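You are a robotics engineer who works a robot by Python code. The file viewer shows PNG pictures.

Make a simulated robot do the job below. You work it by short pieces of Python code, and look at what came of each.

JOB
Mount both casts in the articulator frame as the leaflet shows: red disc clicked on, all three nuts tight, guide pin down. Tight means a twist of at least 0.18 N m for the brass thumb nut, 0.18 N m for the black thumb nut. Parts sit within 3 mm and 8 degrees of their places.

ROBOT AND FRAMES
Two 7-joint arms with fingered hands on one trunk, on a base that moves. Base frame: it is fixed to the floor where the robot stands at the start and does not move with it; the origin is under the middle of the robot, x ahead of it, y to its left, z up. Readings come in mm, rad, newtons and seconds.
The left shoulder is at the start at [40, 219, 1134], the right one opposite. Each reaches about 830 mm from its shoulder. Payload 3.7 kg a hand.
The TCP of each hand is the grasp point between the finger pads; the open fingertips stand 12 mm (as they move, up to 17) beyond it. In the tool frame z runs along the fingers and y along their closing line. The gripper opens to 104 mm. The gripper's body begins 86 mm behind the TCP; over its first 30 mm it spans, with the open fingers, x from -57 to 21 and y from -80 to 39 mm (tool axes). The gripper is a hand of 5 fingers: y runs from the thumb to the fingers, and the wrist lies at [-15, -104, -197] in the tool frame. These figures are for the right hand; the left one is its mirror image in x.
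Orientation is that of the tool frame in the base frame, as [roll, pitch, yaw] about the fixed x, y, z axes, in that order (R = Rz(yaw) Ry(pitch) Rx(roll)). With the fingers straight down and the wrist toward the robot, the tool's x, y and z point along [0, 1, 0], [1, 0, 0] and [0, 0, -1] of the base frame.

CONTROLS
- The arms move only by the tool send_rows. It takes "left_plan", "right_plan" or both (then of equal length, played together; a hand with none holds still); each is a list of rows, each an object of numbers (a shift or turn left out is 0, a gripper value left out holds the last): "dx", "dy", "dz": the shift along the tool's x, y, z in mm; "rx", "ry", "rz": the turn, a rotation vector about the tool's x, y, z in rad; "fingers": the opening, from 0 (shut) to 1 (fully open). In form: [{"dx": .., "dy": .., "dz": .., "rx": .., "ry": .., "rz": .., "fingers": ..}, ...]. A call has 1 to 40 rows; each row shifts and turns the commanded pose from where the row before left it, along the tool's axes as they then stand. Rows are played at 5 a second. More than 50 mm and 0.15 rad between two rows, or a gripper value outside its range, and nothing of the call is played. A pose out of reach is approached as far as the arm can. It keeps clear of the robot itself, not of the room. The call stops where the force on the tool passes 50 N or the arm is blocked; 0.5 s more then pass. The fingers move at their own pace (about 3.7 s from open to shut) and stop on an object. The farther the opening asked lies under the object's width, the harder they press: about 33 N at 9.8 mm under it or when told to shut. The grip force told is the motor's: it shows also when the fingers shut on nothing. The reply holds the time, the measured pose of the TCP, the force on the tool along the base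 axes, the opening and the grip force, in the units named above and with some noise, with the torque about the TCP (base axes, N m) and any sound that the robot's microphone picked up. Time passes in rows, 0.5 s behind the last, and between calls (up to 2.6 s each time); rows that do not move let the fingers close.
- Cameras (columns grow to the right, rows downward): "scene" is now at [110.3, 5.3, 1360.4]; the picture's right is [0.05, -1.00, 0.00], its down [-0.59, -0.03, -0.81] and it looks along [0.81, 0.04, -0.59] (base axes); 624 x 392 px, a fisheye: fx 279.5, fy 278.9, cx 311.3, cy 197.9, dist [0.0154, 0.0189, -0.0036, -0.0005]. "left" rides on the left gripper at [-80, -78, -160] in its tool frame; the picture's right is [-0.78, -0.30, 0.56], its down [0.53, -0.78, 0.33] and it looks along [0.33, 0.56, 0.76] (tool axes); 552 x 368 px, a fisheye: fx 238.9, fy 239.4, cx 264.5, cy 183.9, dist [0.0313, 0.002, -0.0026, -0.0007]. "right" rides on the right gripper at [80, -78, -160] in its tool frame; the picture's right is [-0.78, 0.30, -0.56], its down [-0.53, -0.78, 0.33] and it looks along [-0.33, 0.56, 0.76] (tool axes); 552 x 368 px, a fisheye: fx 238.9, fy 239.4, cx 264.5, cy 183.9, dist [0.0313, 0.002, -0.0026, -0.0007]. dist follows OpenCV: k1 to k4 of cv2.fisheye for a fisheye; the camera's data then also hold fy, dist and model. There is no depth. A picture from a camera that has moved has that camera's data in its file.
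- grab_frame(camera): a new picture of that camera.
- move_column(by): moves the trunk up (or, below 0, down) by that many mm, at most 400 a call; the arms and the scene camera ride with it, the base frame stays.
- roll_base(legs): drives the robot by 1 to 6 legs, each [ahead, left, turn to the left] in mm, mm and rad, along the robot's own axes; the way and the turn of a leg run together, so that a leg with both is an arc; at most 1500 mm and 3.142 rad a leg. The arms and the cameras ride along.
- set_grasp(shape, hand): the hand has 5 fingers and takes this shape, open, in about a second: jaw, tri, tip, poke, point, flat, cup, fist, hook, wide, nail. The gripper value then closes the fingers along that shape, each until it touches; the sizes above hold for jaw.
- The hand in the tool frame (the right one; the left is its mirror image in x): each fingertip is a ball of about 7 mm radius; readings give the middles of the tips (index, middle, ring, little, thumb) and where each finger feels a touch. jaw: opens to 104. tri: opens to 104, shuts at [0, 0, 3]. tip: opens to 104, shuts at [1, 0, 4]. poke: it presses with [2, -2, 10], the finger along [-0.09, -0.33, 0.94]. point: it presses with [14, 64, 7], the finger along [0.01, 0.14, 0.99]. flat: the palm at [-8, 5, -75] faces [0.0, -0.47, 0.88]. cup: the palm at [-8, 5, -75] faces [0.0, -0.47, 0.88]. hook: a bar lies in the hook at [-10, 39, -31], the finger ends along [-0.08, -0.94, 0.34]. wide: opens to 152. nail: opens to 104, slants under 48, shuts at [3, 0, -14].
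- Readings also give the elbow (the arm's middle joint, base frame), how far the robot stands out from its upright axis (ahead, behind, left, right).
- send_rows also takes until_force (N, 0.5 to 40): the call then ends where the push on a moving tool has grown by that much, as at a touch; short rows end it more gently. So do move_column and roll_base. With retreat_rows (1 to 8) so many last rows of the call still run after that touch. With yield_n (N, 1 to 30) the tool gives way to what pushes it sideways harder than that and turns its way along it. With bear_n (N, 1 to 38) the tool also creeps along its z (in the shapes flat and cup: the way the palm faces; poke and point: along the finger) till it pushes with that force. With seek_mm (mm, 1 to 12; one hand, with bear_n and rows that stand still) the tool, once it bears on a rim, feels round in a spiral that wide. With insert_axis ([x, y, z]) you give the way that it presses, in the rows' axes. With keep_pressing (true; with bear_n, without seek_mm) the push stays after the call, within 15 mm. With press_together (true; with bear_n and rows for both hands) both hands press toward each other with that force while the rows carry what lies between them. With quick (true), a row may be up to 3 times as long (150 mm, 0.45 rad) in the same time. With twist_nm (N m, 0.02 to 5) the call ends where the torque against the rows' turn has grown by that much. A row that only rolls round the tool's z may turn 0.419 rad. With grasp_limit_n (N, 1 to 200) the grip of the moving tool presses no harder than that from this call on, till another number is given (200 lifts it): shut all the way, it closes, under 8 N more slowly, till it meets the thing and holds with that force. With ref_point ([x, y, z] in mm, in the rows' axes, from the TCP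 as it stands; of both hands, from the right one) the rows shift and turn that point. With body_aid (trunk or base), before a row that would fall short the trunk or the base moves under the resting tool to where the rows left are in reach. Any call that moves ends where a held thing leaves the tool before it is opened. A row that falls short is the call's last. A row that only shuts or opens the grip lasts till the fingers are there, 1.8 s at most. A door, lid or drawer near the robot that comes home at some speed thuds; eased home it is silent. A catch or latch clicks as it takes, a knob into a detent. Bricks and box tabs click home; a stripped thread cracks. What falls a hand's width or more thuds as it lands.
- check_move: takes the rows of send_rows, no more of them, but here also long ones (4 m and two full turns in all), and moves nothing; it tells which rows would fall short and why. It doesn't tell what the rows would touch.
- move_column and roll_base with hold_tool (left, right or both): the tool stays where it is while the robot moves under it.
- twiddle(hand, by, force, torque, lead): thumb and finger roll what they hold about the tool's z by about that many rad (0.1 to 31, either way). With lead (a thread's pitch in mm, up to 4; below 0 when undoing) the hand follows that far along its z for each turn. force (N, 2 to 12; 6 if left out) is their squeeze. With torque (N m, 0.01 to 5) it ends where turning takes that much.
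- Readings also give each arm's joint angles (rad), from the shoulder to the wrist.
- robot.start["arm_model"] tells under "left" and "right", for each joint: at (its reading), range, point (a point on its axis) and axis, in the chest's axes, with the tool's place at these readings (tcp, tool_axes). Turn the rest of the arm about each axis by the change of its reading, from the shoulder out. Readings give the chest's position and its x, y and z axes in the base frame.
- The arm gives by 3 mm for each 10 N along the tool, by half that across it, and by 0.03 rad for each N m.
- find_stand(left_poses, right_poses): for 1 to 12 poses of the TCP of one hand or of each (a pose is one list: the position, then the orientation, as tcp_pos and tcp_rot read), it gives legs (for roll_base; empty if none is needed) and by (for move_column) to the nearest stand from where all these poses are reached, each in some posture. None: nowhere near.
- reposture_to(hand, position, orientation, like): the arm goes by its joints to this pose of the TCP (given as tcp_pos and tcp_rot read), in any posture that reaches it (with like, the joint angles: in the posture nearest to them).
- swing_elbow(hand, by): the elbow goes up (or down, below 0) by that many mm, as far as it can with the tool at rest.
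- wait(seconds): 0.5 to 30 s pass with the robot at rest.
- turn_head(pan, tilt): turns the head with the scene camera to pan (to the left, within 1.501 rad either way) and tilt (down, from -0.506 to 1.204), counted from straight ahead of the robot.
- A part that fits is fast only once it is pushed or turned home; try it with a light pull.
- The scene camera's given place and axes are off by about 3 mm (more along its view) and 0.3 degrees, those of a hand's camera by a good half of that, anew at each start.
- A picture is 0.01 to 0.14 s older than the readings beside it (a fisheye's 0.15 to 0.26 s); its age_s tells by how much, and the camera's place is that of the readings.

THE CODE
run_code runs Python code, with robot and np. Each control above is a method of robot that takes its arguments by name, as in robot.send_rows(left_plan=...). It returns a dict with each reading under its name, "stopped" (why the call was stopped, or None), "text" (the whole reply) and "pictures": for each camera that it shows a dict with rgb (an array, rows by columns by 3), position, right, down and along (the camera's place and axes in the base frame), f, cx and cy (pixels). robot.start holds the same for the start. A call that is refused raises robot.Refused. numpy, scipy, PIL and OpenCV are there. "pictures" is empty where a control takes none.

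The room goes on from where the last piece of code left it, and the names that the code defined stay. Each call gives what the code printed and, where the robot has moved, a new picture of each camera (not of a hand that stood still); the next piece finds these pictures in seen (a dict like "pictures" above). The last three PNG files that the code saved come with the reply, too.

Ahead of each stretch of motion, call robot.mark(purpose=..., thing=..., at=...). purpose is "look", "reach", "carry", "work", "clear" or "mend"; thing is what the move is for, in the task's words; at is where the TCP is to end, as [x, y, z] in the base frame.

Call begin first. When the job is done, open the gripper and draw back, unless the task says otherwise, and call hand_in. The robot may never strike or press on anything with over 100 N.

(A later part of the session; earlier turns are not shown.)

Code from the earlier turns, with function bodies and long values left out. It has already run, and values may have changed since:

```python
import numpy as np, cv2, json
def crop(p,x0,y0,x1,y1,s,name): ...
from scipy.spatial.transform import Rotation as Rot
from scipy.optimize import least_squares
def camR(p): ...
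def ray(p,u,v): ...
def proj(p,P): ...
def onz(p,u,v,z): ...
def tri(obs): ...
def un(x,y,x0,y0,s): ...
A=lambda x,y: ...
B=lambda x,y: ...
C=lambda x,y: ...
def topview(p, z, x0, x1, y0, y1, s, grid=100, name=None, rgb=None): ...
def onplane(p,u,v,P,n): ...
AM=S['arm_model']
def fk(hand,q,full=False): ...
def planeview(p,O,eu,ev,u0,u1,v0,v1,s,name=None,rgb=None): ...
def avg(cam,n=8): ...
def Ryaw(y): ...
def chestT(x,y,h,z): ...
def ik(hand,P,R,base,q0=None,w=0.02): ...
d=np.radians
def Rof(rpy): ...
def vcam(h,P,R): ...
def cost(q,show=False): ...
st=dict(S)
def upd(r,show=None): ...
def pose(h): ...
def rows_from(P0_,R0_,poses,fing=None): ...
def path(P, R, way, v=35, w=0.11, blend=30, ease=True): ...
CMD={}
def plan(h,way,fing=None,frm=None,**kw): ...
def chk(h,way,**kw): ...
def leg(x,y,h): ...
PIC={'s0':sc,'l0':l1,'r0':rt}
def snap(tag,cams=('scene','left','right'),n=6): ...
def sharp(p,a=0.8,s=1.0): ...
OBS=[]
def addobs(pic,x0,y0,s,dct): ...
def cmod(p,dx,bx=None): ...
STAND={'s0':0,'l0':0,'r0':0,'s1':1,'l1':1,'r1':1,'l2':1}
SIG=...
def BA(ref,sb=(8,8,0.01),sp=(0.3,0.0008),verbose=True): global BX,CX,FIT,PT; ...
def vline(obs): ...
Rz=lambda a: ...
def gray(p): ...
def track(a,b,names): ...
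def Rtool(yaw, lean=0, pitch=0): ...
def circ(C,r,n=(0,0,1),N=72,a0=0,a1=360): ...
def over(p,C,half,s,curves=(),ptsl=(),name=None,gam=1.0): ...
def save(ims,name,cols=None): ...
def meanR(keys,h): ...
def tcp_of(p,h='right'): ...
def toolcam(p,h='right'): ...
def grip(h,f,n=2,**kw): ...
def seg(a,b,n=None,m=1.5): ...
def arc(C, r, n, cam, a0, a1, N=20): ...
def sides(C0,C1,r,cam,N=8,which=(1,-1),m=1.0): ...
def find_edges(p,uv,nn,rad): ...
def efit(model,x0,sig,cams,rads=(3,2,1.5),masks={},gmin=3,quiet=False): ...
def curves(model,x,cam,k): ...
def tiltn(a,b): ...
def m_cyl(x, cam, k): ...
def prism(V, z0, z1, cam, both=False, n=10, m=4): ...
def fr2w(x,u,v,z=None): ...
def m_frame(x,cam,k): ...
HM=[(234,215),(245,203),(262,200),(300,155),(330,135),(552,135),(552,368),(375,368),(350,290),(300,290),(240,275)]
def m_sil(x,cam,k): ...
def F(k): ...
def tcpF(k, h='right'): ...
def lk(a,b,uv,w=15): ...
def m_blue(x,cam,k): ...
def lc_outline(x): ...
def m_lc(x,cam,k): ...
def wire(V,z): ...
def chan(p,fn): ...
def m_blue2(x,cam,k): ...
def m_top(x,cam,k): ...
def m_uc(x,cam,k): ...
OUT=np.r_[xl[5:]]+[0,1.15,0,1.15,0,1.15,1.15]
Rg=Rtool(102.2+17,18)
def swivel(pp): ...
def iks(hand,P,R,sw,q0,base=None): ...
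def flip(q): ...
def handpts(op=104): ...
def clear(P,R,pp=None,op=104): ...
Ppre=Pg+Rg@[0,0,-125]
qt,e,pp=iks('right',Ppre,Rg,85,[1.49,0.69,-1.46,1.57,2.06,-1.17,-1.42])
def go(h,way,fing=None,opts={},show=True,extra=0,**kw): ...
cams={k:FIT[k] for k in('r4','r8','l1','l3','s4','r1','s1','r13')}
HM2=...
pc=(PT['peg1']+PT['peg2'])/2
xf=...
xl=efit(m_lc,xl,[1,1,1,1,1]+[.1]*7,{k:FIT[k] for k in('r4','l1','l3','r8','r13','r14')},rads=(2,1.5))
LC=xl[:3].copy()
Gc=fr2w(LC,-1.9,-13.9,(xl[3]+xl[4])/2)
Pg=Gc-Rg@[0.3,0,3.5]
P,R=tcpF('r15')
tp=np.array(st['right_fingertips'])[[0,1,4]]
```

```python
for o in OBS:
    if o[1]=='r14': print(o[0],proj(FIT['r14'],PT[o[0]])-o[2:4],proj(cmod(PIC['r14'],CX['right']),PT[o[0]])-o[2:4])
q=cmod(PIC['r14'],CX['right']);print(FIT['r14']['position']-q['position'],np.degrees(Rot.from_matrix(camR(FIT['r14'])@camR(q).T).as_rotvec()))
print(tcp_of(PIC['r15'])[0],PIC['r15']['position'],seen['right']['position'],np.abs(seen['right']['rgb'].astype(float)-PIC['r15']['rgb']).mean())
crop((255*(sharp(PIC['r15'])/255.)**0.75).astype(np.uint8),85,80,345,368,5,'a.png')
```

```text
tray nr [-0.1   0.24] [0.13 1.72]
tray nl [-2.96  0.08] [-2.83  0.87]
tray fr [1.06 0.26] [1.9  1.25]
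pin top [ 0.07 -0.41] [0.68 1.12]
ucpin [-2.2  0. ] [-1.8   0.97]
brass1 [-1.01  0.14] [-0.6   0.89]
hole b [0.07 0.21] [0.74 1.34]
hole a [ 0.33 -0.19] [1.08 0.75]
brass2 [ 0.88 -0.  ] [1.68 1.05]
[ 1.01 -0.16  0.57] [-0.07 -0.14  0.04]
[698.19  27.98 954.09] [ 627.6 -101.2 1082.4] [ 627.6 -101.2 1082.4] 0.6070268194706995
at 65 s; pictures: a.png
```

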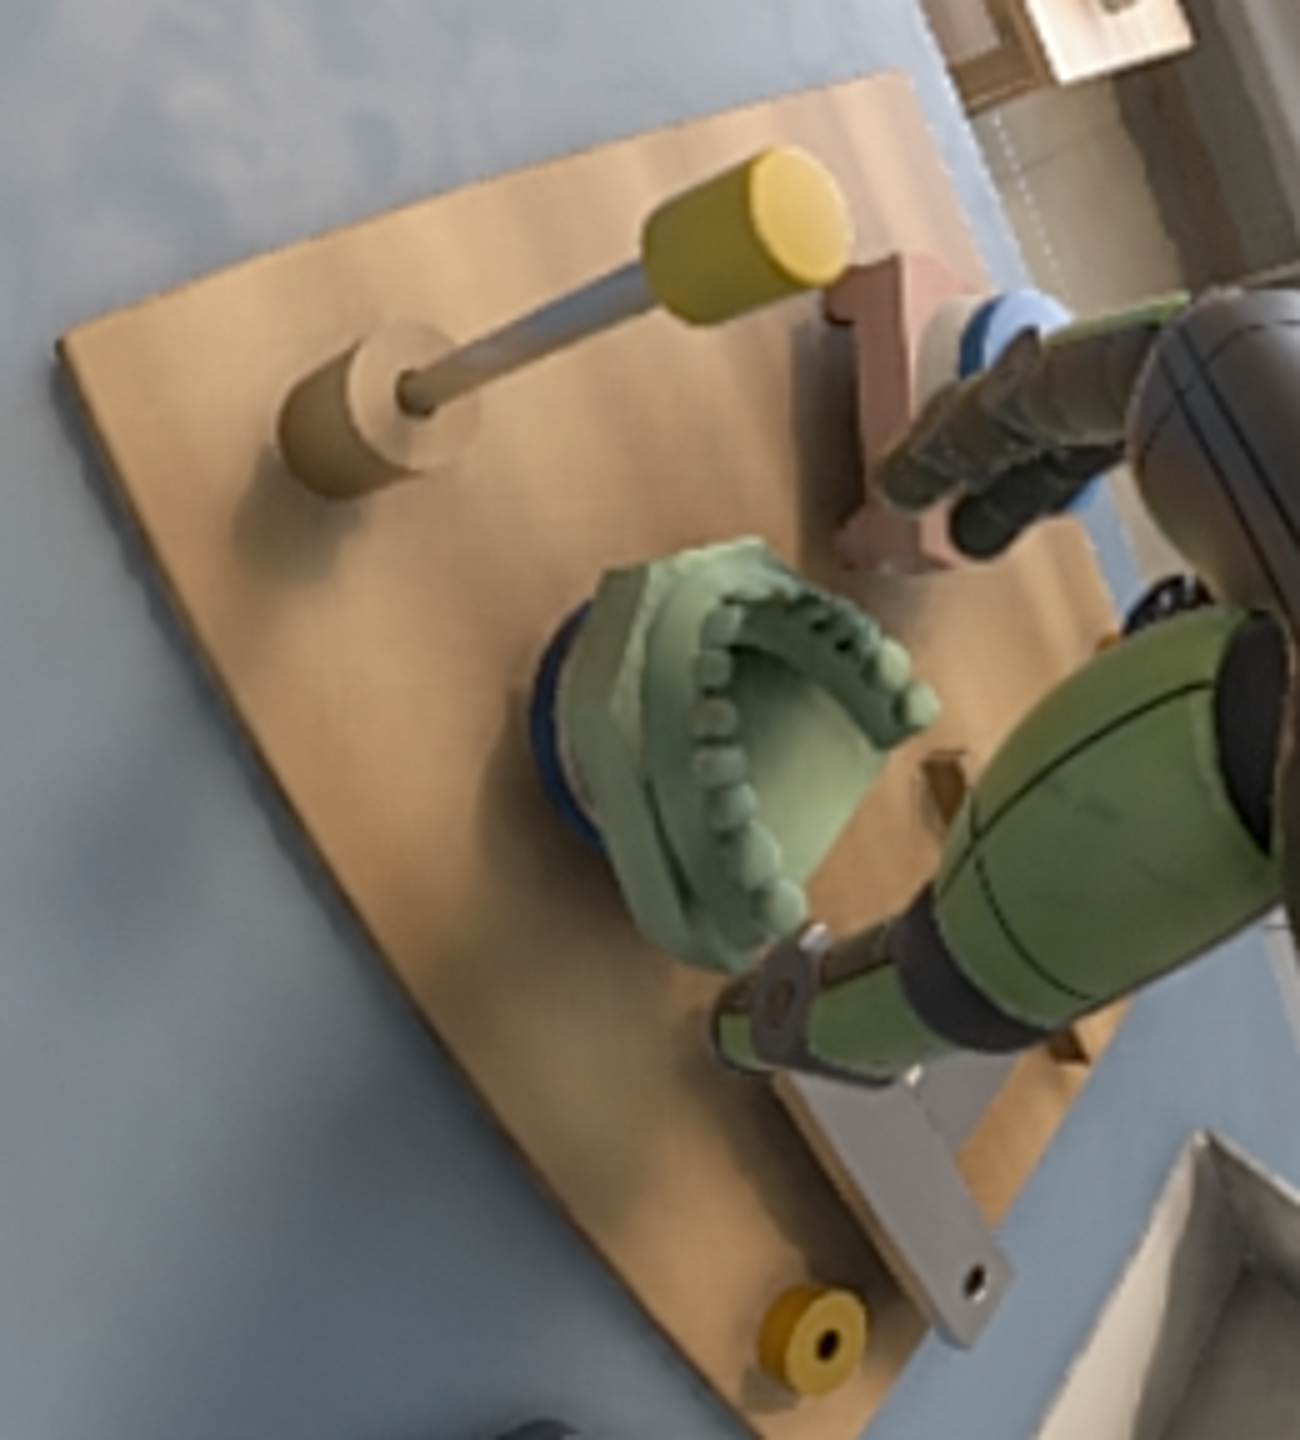

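```python
addobs('r15',85,80,5,{'tray nr':(62,338),'tray nl':(903,68),'pin top':(800,212),'hole a':(975,1280),'brass2':(828,1343)})
def jaxes(hand,q):
    m=AM[hand]; R=np.eye(3); t=np.zeros(3); o=[]
    for i in range(7):
        a=np.array(m['axis'][i]);a=a/np.linalg.norm(a);p=np.array(m['point'][i]);o.append((R@p+t,R@a))
        Ri=cv2.Rodrigues(a*(q[i]-m['at'][i]))[0];t=R@(p-Ri@p)+t;R=R@Ri
    return o
def jac_at(s_,h,X):
    Rc=np.array(s_['chest axes']).T;c=np.array(s_['chest position']);J=[]
    for p,a in jaxes(h,s_[h+'_joint angles']):
        p=c+Rc@p;a=Rc@a;J.append(np.r_[np.cross(a,X-p),a])
    return np.array(J).T
def camJ(p):
    if p['cam']=='scene': return np.zeros((6,7))
    J=jac_at(p['st'],p['cam'],p['position']);M=camR(p);return np.vstack([M.T@J[:3],M.T@J[3:]])
def BA(ref=2,sb=(1,1,0.001),sp=(0.6,0.001),sq=0.004,verbose=True):
    global PT,CX,BX,FIT,DQ,PN
    names=sorted({o[0] for o in OBS if sum(1 for a in OBS if a[0]==o[0])>1}); pics=sorted({o[1] for o in OBS}); sts=sorted({STAND.get(p,2) for p in pics}-{ref})
    X0=np.array([tri([(PIC[o[1]],o[2],o[3]) for o in OBS if o[0]==n])[0] for n in names])
    G={p:(np.array([names.index(o[0]) for o in OBS if o[1]==p and o[0] in names]),np.array([o[2:4] for o in OBS if o[1]==p and o[0] in names])) for p in pics}
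    JJ={p:camJ(PIC[p]) for p in pics}
    nP=len(names)*3; spv=np.r_[[sp[0]]*3,[sp[1]]*3]
    def unpack(x):
        X=X0+x[:nP].reshape(-1,3); y=x[nP:]
        cx={c_:y[6*i:6*i+6]*SIG[c_] for i,c_ in enumerate(SIG)}; y=y[18:]
        dq={'left':y[:7]*sq,'right':y[7:14]*sq,'scene':np.zeros(7)}; y=y[14:]
        bx={s:y[3*i:3*i+3]*sb for i,s in enumerate(sts)}; y=y[3*len(sts):]
        pn={p:y[6*i:6*i+6]*spv for i,p in enumerate(pics)}
        return X,cx,bx,{p:cmod(PIC[p],cx[PIC[p]['cam']]+pn[p]+JJ[p]@dq[PIC[p]['cam']],bx.get(STAND.get(p,2))) for p in pics},dq,pn
    def f(x):
        X,cx,bx,F_,_,_=unpack(x); r=np.concatenate([((proj(F_[p],X[G[p][0]])-G[p][1])/0.25).ravel() for p in pics])
        r=r/np.sqrt(np.sqrt(1+(r/2)**2))
        return np.r_[r,x[nP:]]
    s=least_squares(f,np.zeros(nP+32+3*len(sts)+6*len(pics)))
    X,CX,BX,FIT,DQ,PN=unpack(s.x); PT=dict(zip(names,X)); H=s.jac.T@s.jac; sd=np.sqrt(np.diag(np.linalg.inv(H)))
    print('cost',round(s.cost,1),'-log evidence',round(s.cost+0.5*np.linalg.slogdet(H)[1],1))
    if verbose is None: return
    if verbose:
        for i,n in enumerate(names): print(n,X[i],sd[3*i:3*i+3])
    for i,c_ in enumerate(CX): print(c_,CX[c_][:3],np.degrees(CX[c_][3:]),'+-',(sd[nP+6*i:nP+6*i+6]*SIG[c_])[:3],'dq mrad',DQ[c_]*1000)
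    for s_ in BX: print('stand',s_,BX[s_][:2],np.degrees(BX[s_][2]))
    print({p:round(float(np.sqrt(np.mean((proj(FIT[p],X[G[p][0]])-G[p][1])**2))),2) for p in pics})
for kw in [dict(sq=1e-5),dict(sq=0.004),dict(sq=1e-5,sp=(2,0.001)),dict(sq=1e-5,sp=(2,0.003)),dict(sq=0.004,sp=(1.2,0.0015))]:
    print(kw);BA(verbose=False,**kw)
    if kw.get('sp')==(2,0.003):
        for p in PN:
            if p[0]=='r': print(p,camR(PIC[p])@PN[p][:3],np.degrees(camR(PIC[p])@PN[p][3:]))
```

```text
{'sq': 1e-05}
cost 294.6 -log evidence 496.6
scene [ 0.02 -2.88 -7.15] [-0.32 -0.15 -0.25] +- [0.96 1.16 1.1 ] dq mrad [0. 0. 0. 0. 0. 0. 0.]
left [ 0.1  -0.26  0.7 ] [-0.1   0.05 -0.04] +- [0.72 0.61 1.07] dq mrad [-0. -0. -0. -0. -0. -0.  0.]
right [ 0.22  2.05 -2.5 ] [-0.19 -0.01 -0.21] +- [0.75 0.38 0.77] dq mrad [ 0.  0.  0.  0. -0. -0. -0.]
stand 0 [ 0.75 -0.87] -0.018536058557820454
stand 1 [-0.16 -0.72] -0.06035788590224482
{'l0': 0.21, 'l1': 0.21, 'l2': 0.26, 'l3': 0.32, 'l4': 0.25, 'r0': 0.27, 'r1': 0.18, 'r13': 0.28, 'r14': 1.01, 'r15': 0.88, 'r4': 0.27, 'r6': 0.32, 'r8': 0.27, 's0': 0.29, 's1': 0.2, 's4': 0.29}
{'sq': 0.004}
cost 288.6 -log evidence 502.0
scene [ 0.86 -2.57 -6.9 ] [-0.31 -0.19 -0.31] +- [1.04 1.21 1.25] dq mrad [0. 0. 0. 0. 0. 0. 0.]
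left [1.19 0.06 0.  ] [-0.02  0.16  0.04] +- [0.89 0.79 1.27] dq mrad [ 0.5  -1.26 -0.5  -2.96 -3.9  -0.98 -0.34]
right [ 0.31  2.12 -1.65] [-0.31 -0.07 -0.15] +- [0.87 0.44 0.91] dq mrad [ 0.18  1.09  0.08  1.87 -1.67 -1.71 -2.34]
stand 0 [ 0.7  -0.94] -0.016739813014757104
stand 1 [ 0.31 -0.77] -0.052914650442746236
{'l0': 0.2, 'l1': 0.21, 'l2': 0.25, 'l3': 0.33, 'l4': 0.25, 'r0': 0.29, 'r1': 0.18, 'r13': 0.29, 'r14': 0.92, 'r15': 1.0, 'r4': 0.27, 'r6': 0.29, 'r8': 0.25, 's0': 0.29, 's1': 0.2, 's4': 0.29}
{'sq': 1e-05, 'sp': (2, 0.001)}
cost 247.9 -log evidence 482.8
scene [-0.93 -2.04 -6.06] [-0.34 -0.05 -0.1 ] +- [1.47 1.58 1.91] dq mrad [0. 0. 0. 0. 0. 0. 0.]
left [ 0.28 -0.4   2.05] [-0.06  0.05  0.11] +- [1.09 1.02 1.47] dq mrad [-0.  0. -0. -0. -0. -0. -0.]
right [-0.32  2.03 -1.32] [-0.2  -0.02 -0.03] +- [1.04 0.82 1.22] dq mrad [ 0.  0. -0. -0. -0. -0. -0.]
stand 0 [ 0.2  -0.19] -0.008110562945872389
stand 1 [-0.34 -0.16] -0.04883854103491667
{'l0': 0.21, 'l1': 0.21, 'l2': 0.25, 'l3': 0.3, 'l4': 0.26, 'r0': 0.3, 'r1': 0.19, 'r13': 0.26, 'r14': 1.06, 'r15': 0.6, 'r4': 0.27, 'r6': 0.19, 'r8': 0.28, 's0': 0.28, 's1': 0.2, 's4': 0.29}
{'sq': 1e-05, 'sp': (2, 0.003)}
cost 201.8 -log evidence 461.3
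scene [-0.53 -1.82 -5.91] [-0.32 -0.09 -0.09] +- [1.49 1.62 1.94] dq mrad [0. 0. 0. 0. 0. 0. 0.]
left [ 0.47 -0.24  2.09] [-0.05  0.02  0.09] +- [1.13 1.03 1.48] dq mrad [-0. -0. -0. -0. -0. -0. -0.]
right [-0.31  1.64 -1.03] [-0.19 -0.07 -0.1 ] +- [1.05 0.83 1.24] dq mrad [ 0.  0. -0.  0. -0. -0. -0.]
stand 0 [ 0.32 -0.23] -0.007271750082639912
stand 1 [-0.27 -0.17] -0.030279014100757395
{'l0': 0.18, 'l1': 0.19, 'l2': 0.25, 'l3': 0.28, 'l4': 0.24, 'r0': 0.26, 'r1': 0.17, 'r13': 0.26, 'r14': 0.41, 'r15': 0.29, 'r4': 0.24, 'r6': 0.17, 'r8': 0.21, 's0': 0.28, 's1': 0.2, 's4': 0.28}
r0 [ 1.21 -0.38  0.39] [-0.15  0.1  -0.09]
r1 [-1.36  0.65  0.79] [-0.    0.14 -0.17]
r13 [-1.04 -1.03 -0.67] [ 0.23 -0.03  0.01]
r14 [ 2.14 -0.16  0.14] [-0.5  -0.64  0.33]
r15 [-0.27  0.82  2.37] [ 0.04  0.4  -0.06]
r4 [-0.04 -0.73  0.4 ] [ 0.08  0.18 -0.05]
r6 [ 1.11  2.01 -2.31] [ 0.02 -0.17 -0.04]
r8 [-2.3   0.7  -1.96] [ 0.04 -0.23  0.08]
{'sq': 0.004, 'sp': (1.2, 0.0015)}
cost 241.7 -log evidence 477.6
scene [-0.14 -1.92 -5.89] [-0.31 -0.08 -0.22] +- [1.26 1.39 1.6 ] dq mrad [0. 0. 0. 0. 0. 0. 0.]
left [ 0.82 -0.25  1.67] [-0.01  0.12  0.03] +- [1.06 0.95 1.47] dq mrad [ 0.21 -1.52 -0.74 -1.2  -2.57 -0.47 -0.25]
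right [-0.02  2.26 -1.09] [-0.28 -0.08 -0.09] +- [1.01 0.63 1.12] dq mrad [ 1.45  0.31 -2.19  0.85 -1.78 -1.89 -0.76]
stand 0 [ 0.4  -0.57] -0.008982430629940365
stand 1 [-0.02 -0.31] -0.043331861136439394
{'l0': 0.19, 'l1': 0.2, 'l2': 0.25, 'l3': 0.3, 'l4': 0.24, 'r0': 0.3, 'r1': 0.18, 'r13': 0.29, 'r14': 0.75, 'r15': 0.61, 'r4': 0.26, 'r6': 0.19, 'r8': 0.22, 's0': 0.28, 's1': 0.2, 's4': 0.28}
at 65 s; pictures: none, as the robot has not moved
```

```python
uv=[(245,122),(250,348),(280,336),(168,158),(97,147),(228,223)]
for i in range(3):
    r=upd(robot.wait(seconds=0.5)); snap('16',('right',),4)
    print(r['time'],r['right_tcp_pos'],r['right_tcp_rot'],tcp_of(PIC['r16'])[0],r['right_joint angles'],r['chest position'],PIC['r16']['age_s'])
    print(lk('r15','r16',uv).round(2).tolist())
```

```text
65.2 [697.3, 27.3, 955.4] [-3.141, 0.31, -2.63] [698.15  27.91 954.56] [1.375, 0.646, -1.422, 1.518, 1.979, -1.145, -1.464] [205.1, 108.0, 1194.3] 0.214
[[-1.2599999904632568, -17.360000610351562], [0.6299999952316284, -0.09000000357627869], [0.6899999976158142, -0.3100000023841858], [1.0399999618530273, -0.27000001072883606], [0.8199999928474426, -0.6100000143051147], [0.9900000095367432, -0.20000000298023224]]
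65.7 [697.4, 27.2, 955.5] [-3.141, 0.31, -2.63] [698.18  27.8  954.66] [1.375, 0.646, -1.422, 1.518, 1.979, -1.145, -1.464] [205.1, 108.0, 1194.3] 0.193
[[-75.77999877929688, -140.5399932861328], [0.4699999988079071, -0.3400000035762787], [0.5099999904632568, -0.3700000047683716], [0.9599999785423279, -0.44999998807907104], [0.8199999928474426, -0.6800000071525574], [0.9800000190734863, 0.07999999821186066]]
66.2 [697.4, 27.2, 955.5] [-3.141, 0.31, -2.63] [698.18  27.79 954.56] [1.375, 0.646, -1.422, 1.518, 1.979, -1.145, -1.464] [205.1, 108.0, 1194.3] 0.205
[[-1.7200000286102295, -11.8100004196167], [0.5299999713897705, -0.3499999940395355], [0.5699999928474426, -0.41999998688697815], [1.0199999809265137, -0.41999998688697815], [0.8500000238418579, -0.5], [1.2699999809265137, 0.1599999964237213]]
at 66 s; pictures: scene
```

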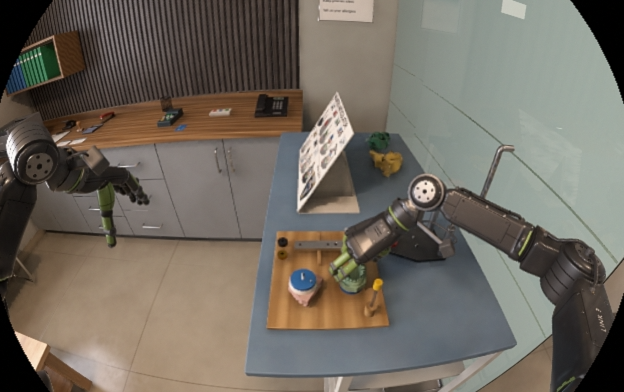

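```python
sh={'tray nr':(0.82,-0.6),'tray nl':(0.8,-0.3),'pin top':(2.0,-0.5),'hole a':(0.55,-0.38),'brass2':(0.5,-0.33)}
OBS[:]=[(o[0],'r16',o[2]+sh[o[0]][0],o[3]+sh[o[0]][1]) if o[1]=='r15' else o for o in OBS]
OBS[:]=[o for o in OBS if o[1]!='r14' and not (o[1]=='r16' and o[0]=='pin top')]
for kw in [dict(sq=0.005,sp=(0.7,0.001)),dict(sq=1e-5,sp=(1.5,0.002)),dict(sq=0.004,sp=(1.1,0.002))]: BA(verbose=False,**kw)
def F(k):
    if k in FIT: return FIT[k]
    p=PIC[k];return cmod(p,CX[p['cam']]+camJ(p)@DQ[p['cam']])
def m_lc2(x,cam,k): return prism(lc_outline(x),x[3],x[4],cam,n=10,m=2)
xl=efit(m_lc,xl,[2,2,1,1,1]+[.1]*7,{k:F(k) for k in('r4','l1','l3','r8','r13')},rads=(2,1.5))
def m_lcp(x,cam,k,sel=(0,3,4,5),blue=(-40,40)):
    # x,y,yaw,z of base,tilt a,b ; edges of the block and the blue rim
    n=tiltn(x[4],x[5]);Rt=Rot.align_vectors([n],[[0,0,1]])[0].as_matrix()@Rz(d(x[2]));O=np.array([x[0],x[1],x[3]])
    lc=dict(position=Rt.T@(cam['position']-O));V=lc_outline(np.r_[0,0,0,0,0,OUT])
    E=prism(V,18.2,33.8,lc,n=12,m=2);E=[E[i] for i in sel]+[arc(np.zeros(3),28.1,(0,0,1),lc,*blue,24)]
    return [(O+a@Rt.T,t@Rt.T) for a,t in E]
x16=efit(m_lcp,np.r_[xl[:3],xl[3]-18.2,0,0],[3,3,.5,2,.2,.2],{'r16':F('r16')},rads=(4,3,2,1.5),masks={'r16':[[(222,285),(240,265),(228,250),(250,245),(262,275),(235,312)]]},gmin=2)
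P,R=tcpF('r16');print(P,CMD['right'][0],np.degrees(Rot.from_matrix(R@Rg.T).as_rotvec()))
over(F('r16'),Gc,75,7,curves(m_lcp,x16,F('r16'),0),name='a.png',gam=0.7);
Gc=fr2w(x16,-1.9,-13.9,x16[3]+26); print('move in tool',R.T@(Gc-P)-[0.3,0,3.5])
```

```text
cost 194.8 -log evidence 406.9
scene [-0.29 -3.09 -5.46] [-0.34 -0.19 -0.35] +- [1.1  1.24 1.34] dq mrad [0. 0. 0. 0. 0. 0. 0.]
left [ 1.02 -0.14  1.35] [-0.02  0.18  0.05] +- [0.96 0.84 1.33] dq mrad [ 1.37 -0.48 -0.82 -3.69 -3.76 -1.18 -0.59]
right [-0.38  0.65 -1.55] [-0.05  0.03 -0.09] +- [0.94 0.61 1.  ] dq mrad [-0.96 -0.05 -0.11 -1.43  0.3   1.02 -4.11]
stand 0 [ 0.95 -0.82] -0.019407444066787027
stand 1 [0.1 0.2] -0.04176125702956229
{'l0': 0.19, 'l1': 0.22, 'l2': 0.25, 'l3': 0.32, 'l4': 0.25, 'r0': 0.31, 'r1': 0.21, 'r13': 0.27, 'r16': 0.2, 'r4': 0.25, 'r6': 0.17, 'r8': 0.23, 's0': 0.28, 's1': 0.21, 's4': 0.28}
cost 172.4 -log evidence 400.8
scene [-0.96 -2.05 -5.25] [-0.27 -0.1  -0.21] +- [1.33 1.46 1.69] dq mrad [0. 0. 0. 0. 0. 0. 0.]
left [ 0.13 -0.35  2.62] [-0.03  0.04 -0.  ] +- [1.02 0.91 1.39] dq mrad [-0.  0. -0. -0. -0. -0.  0.]
right [-0.81  0.88 -0.81] [-0.16  0.08 -0.13] +- [0.98 0.8  1.17] dq mrad [-0.  0. -0. -0. -0.  0. -0.]
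stand 0 [ 0.58 -0.38] -0.0028520071220707256
stand 1 [-0.19  0.21] -0.026877423119359048
{'l0': 0.19, 'l1': 0.21, 'l2': 0.24, 'l3': 0.29, 'l4': 0.24, 'r0': 0.29, 'r1': 0.19, 'r13': 0.26, 'r16': 0.17, 'r4': 0.24, 'r6': 0.15, 'r8': 0.2, 's0': 0.28, 's1': 0.21, 's4': 0.28}
cost 175.8 -log evidence 405.1
scene [-0.57 -2.26 -4.94] [-0.29 -0.13 -0.28] +- [1.26 1.39 1.58] dq mrad [0. 0. 0. 0. 0. 0. 0.]
left [ 0.56 -0.2   2.36] [-0.02  0.1   0.02] +- [1.08 0.95 1.49] dq mrad [ 0.61 -0.89 -0.59 -1.79 -2.22 -0.45  0.07]
right [-0.63  0.8  -1.09] [-0.07  0.03 -0.09] +- [1.05 0.76 1.16] dq mrad [-0.09 -0.08 -1.12 -1.43 -0.12  0.59 -2.59]
stand 0 [ 0.75 -0.6 ] -0.007702063552996637
stand 1 [-0.05  0.29] -0.0270205575607457
{'l0': 0.18, 'l1': 0.21, 'l2': 0.24, 'l3': 0.29, 'l4': 0.24, 'r0': 0.3, 'r1': 0.2, 'r13': 0.26, 'r16': 0.18, 'r4': 0.24, 'r6': 0.16, 'r8': 0.2, 's0': 0.28, 's1': 0.21, 's4': 0.28}
fit [697.7   34.32 102.25 906.87 921.61  35.95 -31.36  38.9  -18.8   24.35  23.46  35.86] 
 +- [0.09 0.07 0.2  0.43 0.24 0.09 0.09 0.08 0.1  0.09 0.09 0.09] med px 0.28 n 307
fit [696.81  33.9  102.02 889.81  -0.06  -0.06] 
 +- [0.25 0.45 0.37 0.66 0.19 0.19] med px 0.29 n 67
[698.46  27.41 955.16] [697.83  28.8  955.91] [-0.11  0.04  0.11]
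move in tool [-1.95  0.58 38.39]
at 66 s; pictures: a.png
```

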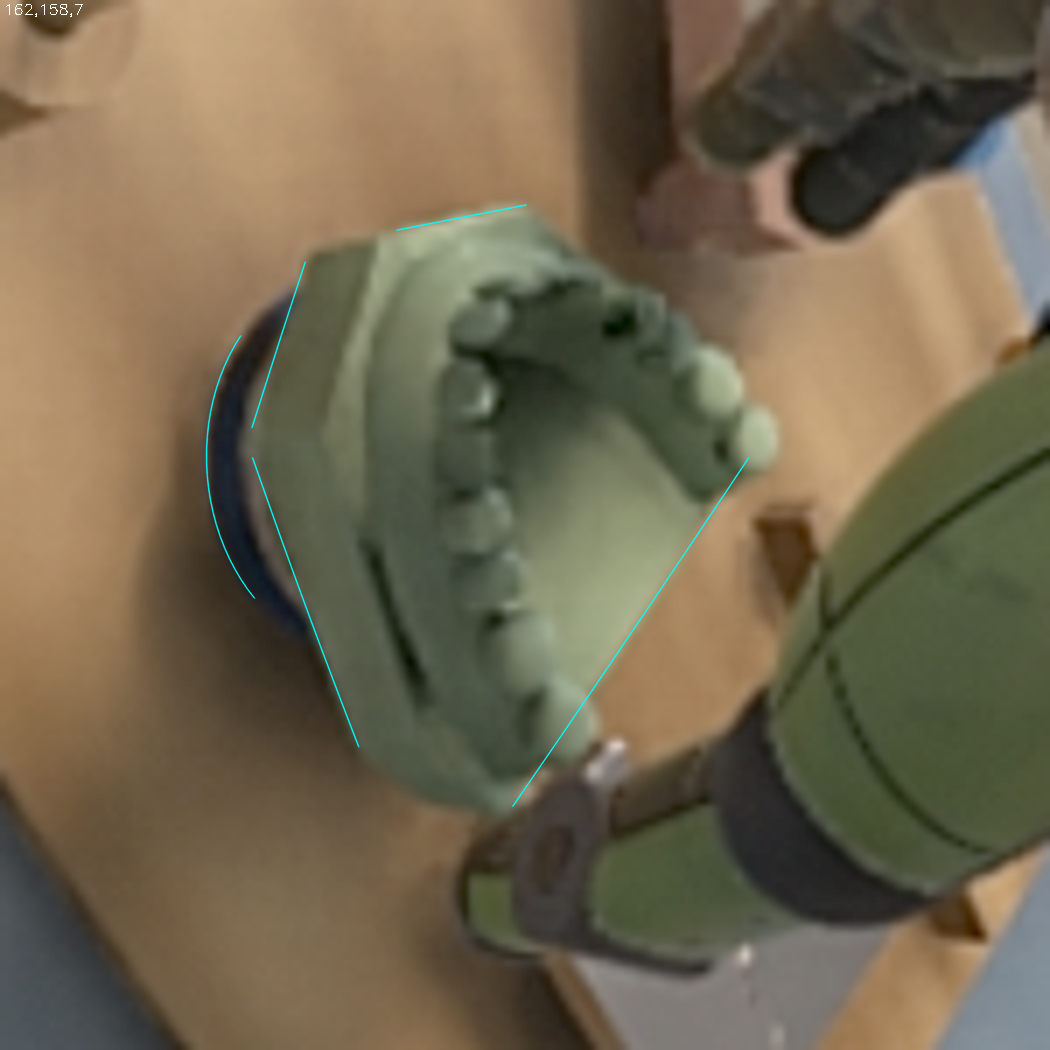

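```python
CMD['right']=(P,Rg); Pg=P+Rg@[-1.9,0.5,39.0]
r=go('right',[(Pg,Rg)],v=8,opts=dict(until_force=5),extra=1)
if r['stopped'] is None:
    snap('17',('right',))
    r=grip('right',0.5,n=4,grasp_limit_n=28)
    snap('18',('right',))
    save([over(F(k),Gc,78,5,curves(m_lcp,x16,F(k),0),gam=0.7) for k in('r17','r18')],'a.png')
```

```text
time: 68.4
right_tcp_pos: [710.8, 35.5, 917.8]
right_tcp_rot: [-3.141, 0.31, -2.63]
right_wrist_force: [0.5, -0.4, 1.1]
right_torque: [0.02, -0.03, -0.02]
right_opening: 85.8
right_grasp_force: 0.0
right_shape: tri
right_fingertips: [[7.9, 49.3, 4.2], [-9.4, 50.4, 3.5], [-24.2, -7.2, -56.2], [-36.0, -8.1, -61.8], [0.2, -50.4, 2.9]]
right_joint angles: [1.311, 0.588, -1.428, 1.424, 1.951, -1.119, -1.529]
right_elbow: [501.7, -275.9, 1126.0]
right joints allow a turn about the tool's z of: [0.873, -2.094]
robot x, y, heading: [204.3, 106.7, -0.013]
chest position: [205.2, 108.1, 1194.3]
7 rows; err [ 0.49  0.9  -0.85] [-0.14  0.19  0.1 ] stopped: None
time: 70.2
right_tcp_pos: [710.8, 35.9, 917.9]
right_tcp_rot: [-3.141, 0.31, -2.63]
right_wrist_force: [0.2, 0.3, -0.2]
right_mean force: [0.23, -0.07, 0.18]
right_torque: [-0.03, -0.01, -0.02]
right_opening: 66.3
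right_grasp_force: 27.8
right_shape: tri
right_fingertips: [[9.0, 40.4, 3.8], [-7.7, 41.3, 3.8], [-24.3, -6.3, -65.3], [-36.8, -5.9, -69.2], [0.1, -41.6, 2.7]]
right_touch: [[9.1, 36.5, 4.3], [-9.8, 36.4, 3.8], -, -, [0.0, -37.9, 3.4]]
right_joint angles: [1.311, 0.588, -1.428, 1.426, 1.951, -1.119, -1.529]
right_elbow: [501.7, -275.9, 1126.0]
right joints allow a turn about the tool's z of: [0.873, -2.094]
robot x, y, heading: [204.3, 106.8, -0.013]
chest position: [205.3, 108.1, 1194.3]
at 70 s; pictures: scene, right, a.png
```

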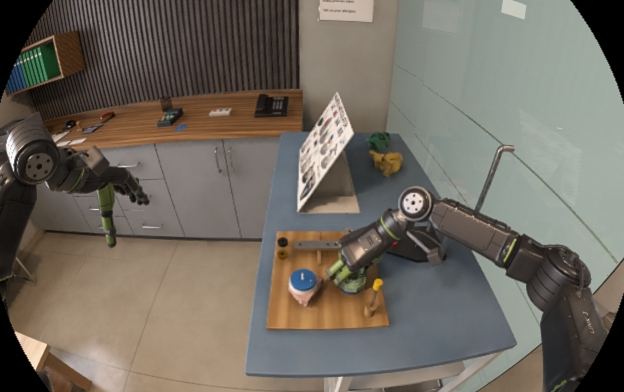

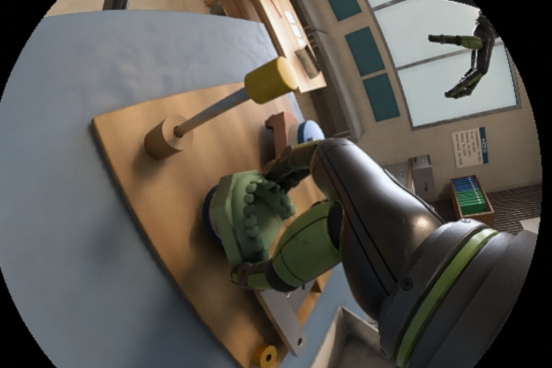

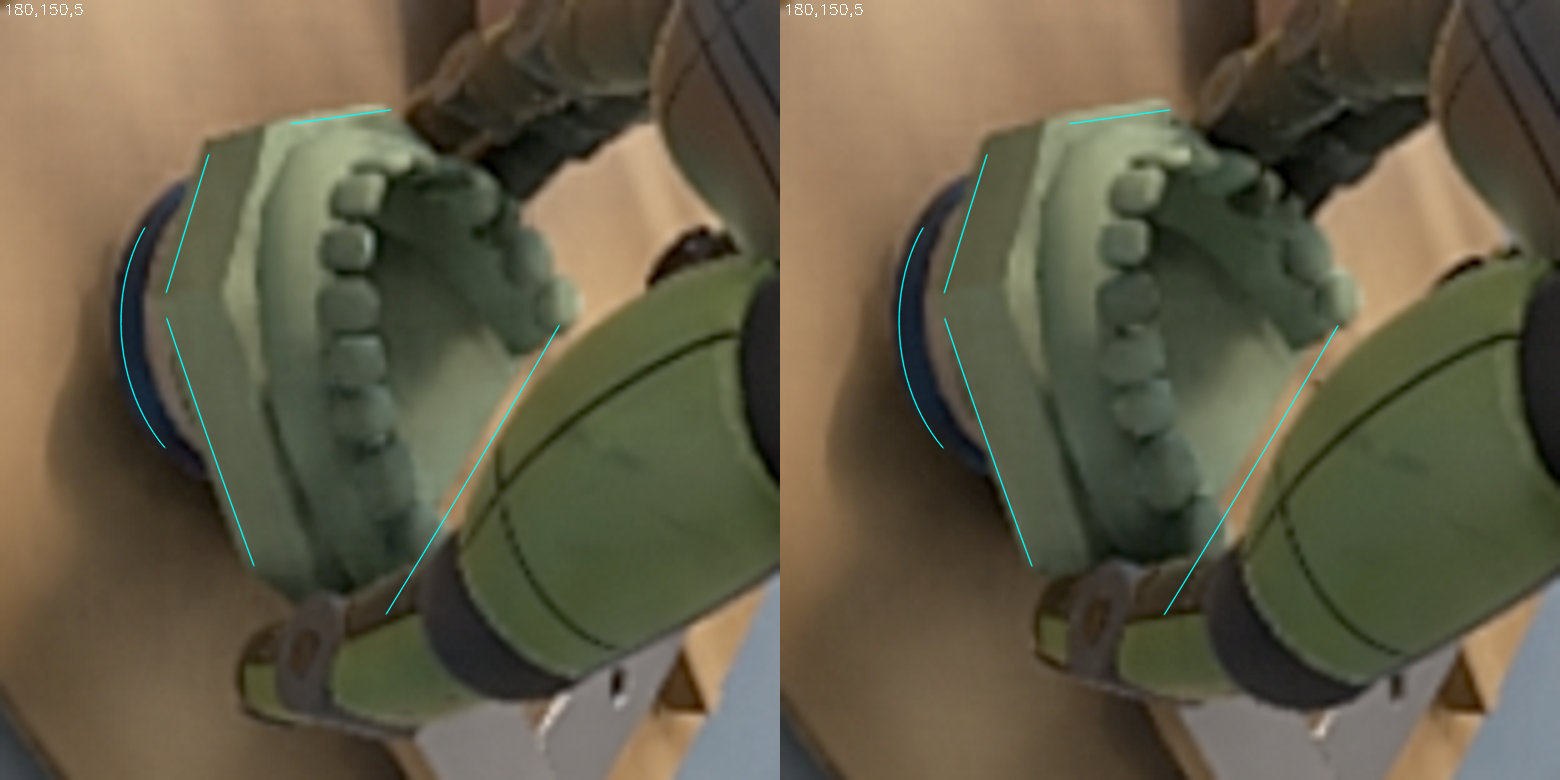

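```python
TH2=[(228,272),(240,262),(262,260),(275,240),(290,225),(300,290),(232,295)]
x18=efit(m_lcp,x16,[3,3,1,2,.1,.1],{'r18':F('r18')},rads=(4,3,2,1.5),masks={'r18':[TH2]},gmin=2)
def Rcast(x): return Rot.align_vectors([tiltn(x[4],x[5])],[[0,0,1]])[0].as_matrix()@Rz(d(x[2]))
P,R=tcpF('r18'); o_t=R.T@(np.r_[x18[:2],x18[3]]-P); R_t=R.T@Rcast(x18); print(P,o_t)
cams={k:FIT[k] for k in('r4','r8','l1','l3','s4','r1','s1','r13')}; pc=(PT['peg1']+PT['peg2'])/2
xf=efit(m_frame,np.r_[pc[:2],xf[2:]],[1,0.05,1,2,2,3,3,5,3,3,1,1,1],cams,masks={'r8':[HM],'r13':[HM2]},rads=(2,1.5))
Rpl=Rtool(119.2-x18[2]+xf[2],18); Ppl=np.r_[xf[:2],xf[4]]-Rpl@o_t; print(Ppl,clear(Ppl,Rpl,None,70),clear(Ppl,Rpl,None,84))
robot.mark(purpose='carry',thing='green lower cast',at=[float(x) for x in Ppl])
way=[(Pg+[0,0,55],Rg),(Ppl+[-12,30,60],Rpl),(Ppl+[0,0,22],Rpl)]
print([min(v for k,v in clear(P,R,None,70).items()) for P,R in path(Pg,Rg,way)])
r=go('right',way,v=18,w=0.1,blend=30,extra=2)
snap('19',('right','scene'))
crop((255*(sharp(PIC['r19'])/255.)**0.75).astype(np.uint8),60,60,400,368,4.4,'a.png')
```

```text
fit [695.04  33.99 102.08 889.06  -0.05  -0.06] 
 +- [0.16 0.36 0.43 0.44 0.1  0.1 ] med px 0.21 n 70
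[709.52  35.12 918.03] [21.41  6.12 23.55]
fit [ 834.73 -149.92    3.88  883.88  893.34   64.9   -78.98    8.73   21.63   90.63   48.2   -63.38   10.69] 
 +- [0.12 0.05 0.08 0.28 0.25 0.13 0.33 0.47 0.18 0.16 0.11 0.24 0.08] med px 0.2 n 819
[ 833.71 -164.33  922.35] {'leaflet': 159, 'pin': 89, 'posts': 12, 'glass': 197, 'handle': 171, 'uc': 190, 'zmin': 909} {'leaflet': 153, 'pin': 89, 'posts': 12, 'glass': 197, 'handle': 171, 'uc': 190, 'zmin': 909}
[23, 29, 40, 52, 66, 71, 78, 86, 95, 105, 106, 98, 89, 81, 72, 65, 53, 42, 30, 18, 12]
time: 75.8
right_tcp_pos: [832.8, -164.7, 944.2]
right_tcp_rot: [3.141, 0.315, 1.943]
right_wrist_force: [-1.7, -0.2, -2.8]
right_mean force: [0.25, -0.01, -1.95]
right_torque: [-0.03, -0.01, 0.0]
right_opening: 66.3
right_grasp_force: 27.7
right_shape: tri
right_fingertips: [[9.0, 40.4, 3.8], [-7.7, 41.3, 3.8], [-25.3, -4.7, -65.2], [-36.8, -5.9, -69.2], [0.1, -41.6, 2.7]]
right_touch: [[9.0, 36.4, 5.0], [-8.7, 36.9, 4.1], -, -, [-0.1, -37.9, 3.2]]
right_joint angles: [1.497, 0.771, -1.637, 1.454, 0.99, -0.935, 0.405]
right_elbow: [476.3, -323.4, 1172.2]
right joints allow a turn about the tool's z of: [2.269, -1.222]
robot x, y, heading: [204.3, 106.7, -0.013]
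chest position: [205.4, 107.0, 1191.8]
25 rows; err [-0.91 -0.37 -0.15] [-0.03 -0.05  0.34] stopped: None
at 76 s; pictures: scene, right, a.png
```

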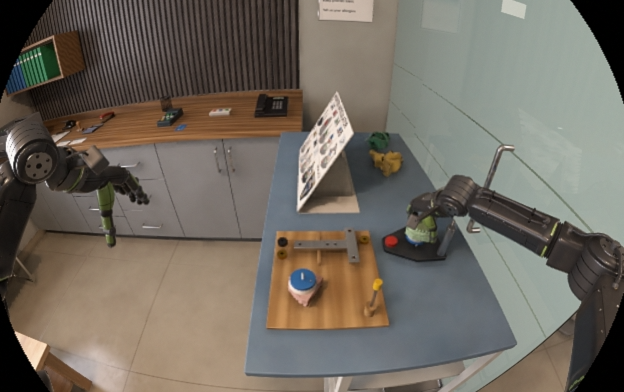

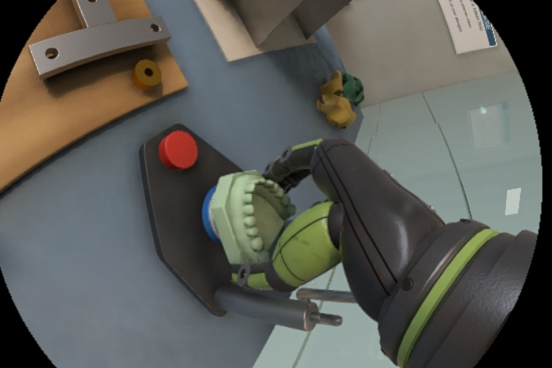

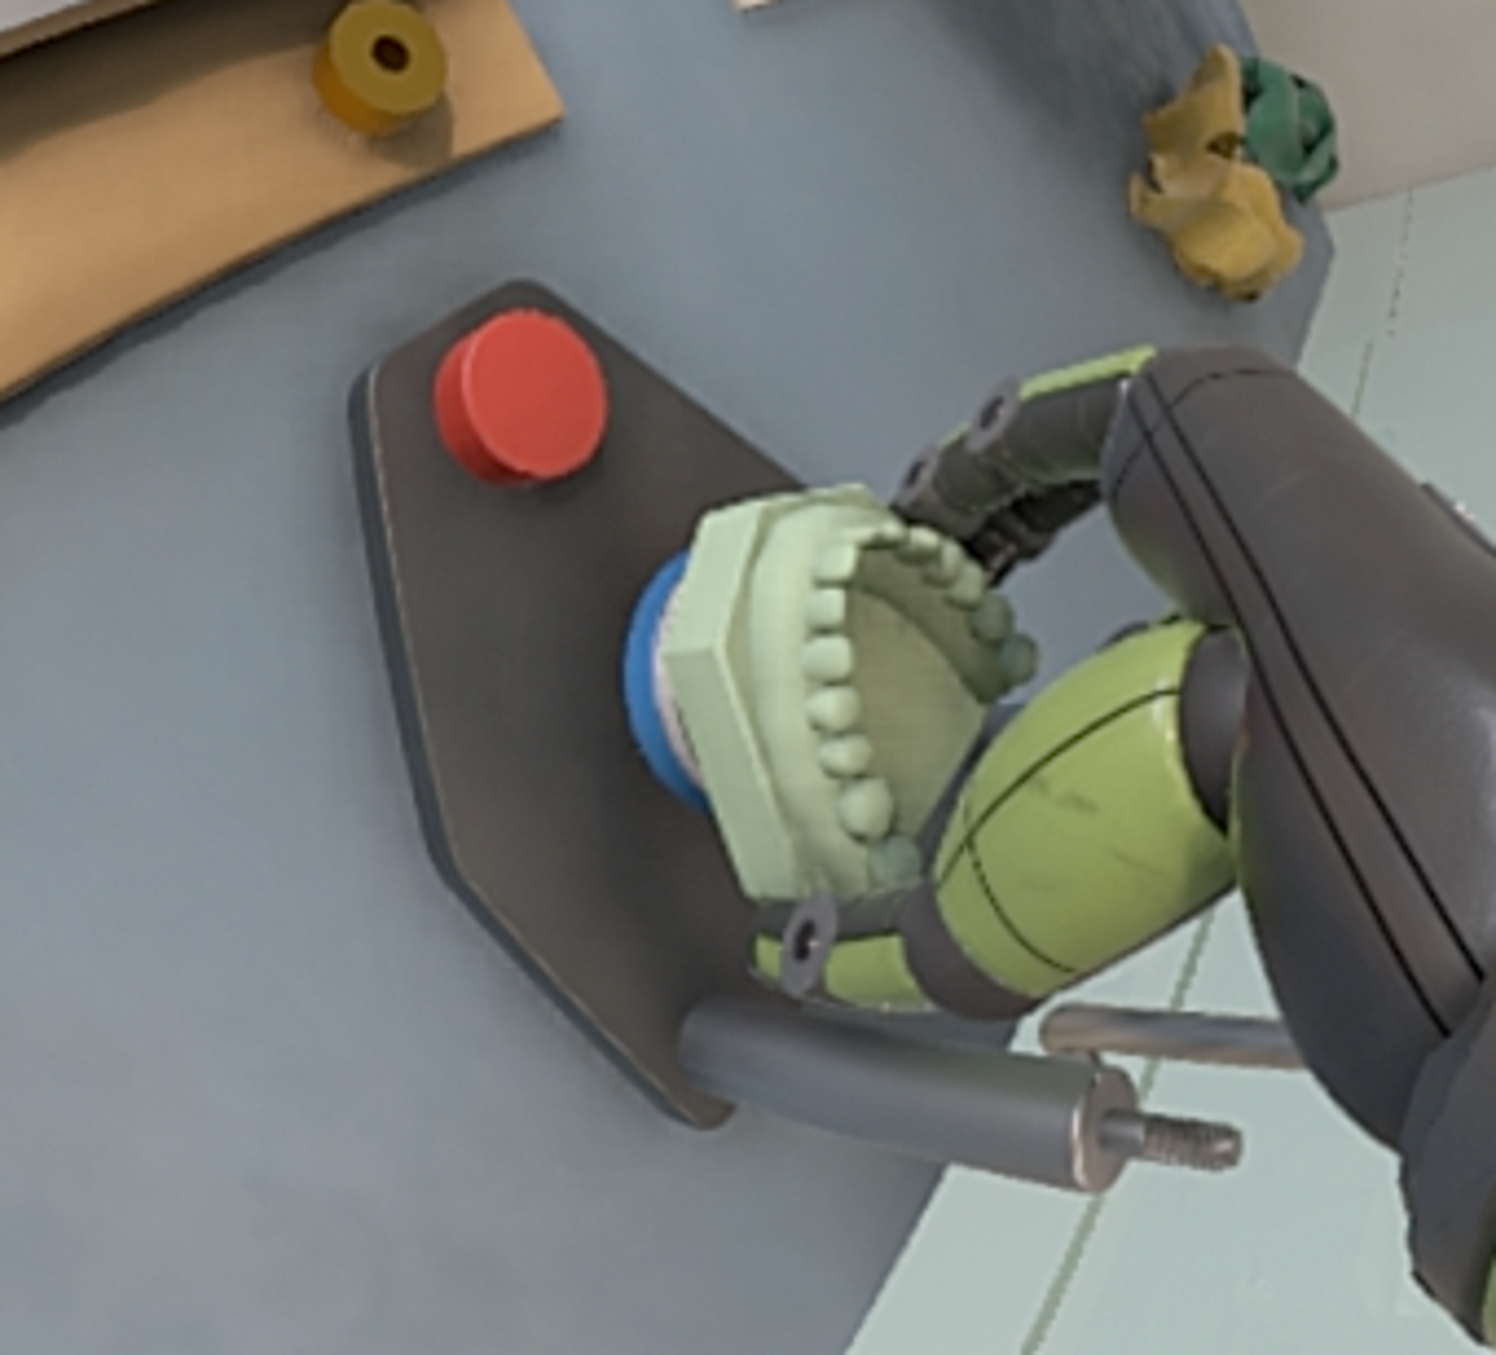

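```python
def Rpose(x): return Rcast(x)
FV=[(-64.2,-78.2),(64.2,-78.2),(64.2,8.5),(21.2,89.9),(-21.2,89.9),(-64.2,8.5)]
def offs(V,e):
    V=np.array(V,float);o=[]
    for i in range(len(V)):
        a=V[i]-V[i-1];b=V[(i+1)%len(V)]-V[i];na=np.array([a[1],-a[0]])/np.linalg.norm(a);nb=np.array([b[1],-b[0]])/np.linalg.norm(b);o.append(V[i]+e*(na+nb)/(1+na@nb))
    return o
PV=-63.2;PU=48.0;PH=95.0
def m_fr(x,cam,k,posts=(-1,),red=True,stud=True):
    Rt=Rcast(x);O=np.array([x[0],x[1],x[3]]);lc=dict(position=Rt.T@(cam['position']-O));e=x[6]
    E=prism(offs(FV,e),-9.6,0,lc,n=14,m=5)
    for s_ in posts:
        E+=sides(np.array([s_*PU,PV,25.]),np.array([s_*PU,PV,PH-1]),10+e,lc,14)
        if stud: E+=sides(np.array([s_*PU,PV,PH+9.]),np.array([s_*PU,PV,PH+21]),2.9+e*.5,lc,6)
    if red: E+=m_sil(np.r_[0,69.7,5.8,15.9,11.4,0,0],lc,k)
    return [(O+a@Rt.T,t@Rt.T) for a,t in E]
CM=[(198,215),(205,188),(218,172),(258,166),(300,140),(330,135),(552,135),(552,368),(375,368),(350,305),(292,302),(262,294),(228,288),(218,250)]
f19=efit(m_fr,np.r_[xf[:3],xf[4],0,0,0.3],[3,3,.15,3,.1,.1,.3],{'r19':F('r19')},masks={'r19':[CM]})
P,R=tcpF('r19');o=P+R@o_t;Rr=R@R_t;print('P',P,'pred cast',o,np.degrees(np.arctan2(Rr[1,0],Rr[0,0])),np.degrees(Rr[:2,2]))
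x19=efit(m_lcp,np.r_[o[:2],np.degrees(np.arctan2(Rr[1,0],Rr[0,0])),o[2],0,0],[1,1,1,.5,.7,.7],{'r19':F('r19')},masks={'r19':[TH2]})
print(lk('r18','r19',[(247,188),(247,200),(248,210),(250,225),(256,243),(285,205)],11))
over(F('r19'),np.r_[xf[:2],930],130,4.5,curves(m_fr,f19,F('r19'),0)+curves(m_lcp,x19,F('r19'),0),name='a.png',gam=0.75);
```

```text
fit [ 835.65 -151.31    3.73  894.08    0.06   -0.05    0.94] 
 +- [0.2  0.08 0.1  0.41 0.09 0.1  0.1 ] med px 0.2 n 156
P [ 833.56 -164.    943.65] pred cast [ 834.55 -149.73  914.57] 4.120596297116686 [-0.23  0.51]
fit [ 834.05 -149.57    4.52  914.76   -0.21    0.93] 
 +- [0.29 0.29 0.48 0.35 0.42 0.43] med px 0.18 n 68
[[ 15.49  57.  ]
 [136.58 136.31]
 [ 72.88 -58.11]
 [-37.29 -47.52]
 [-13.38 136.53]
 [  1.72  -1.22]]
at 76 s; pictures: a.png
```

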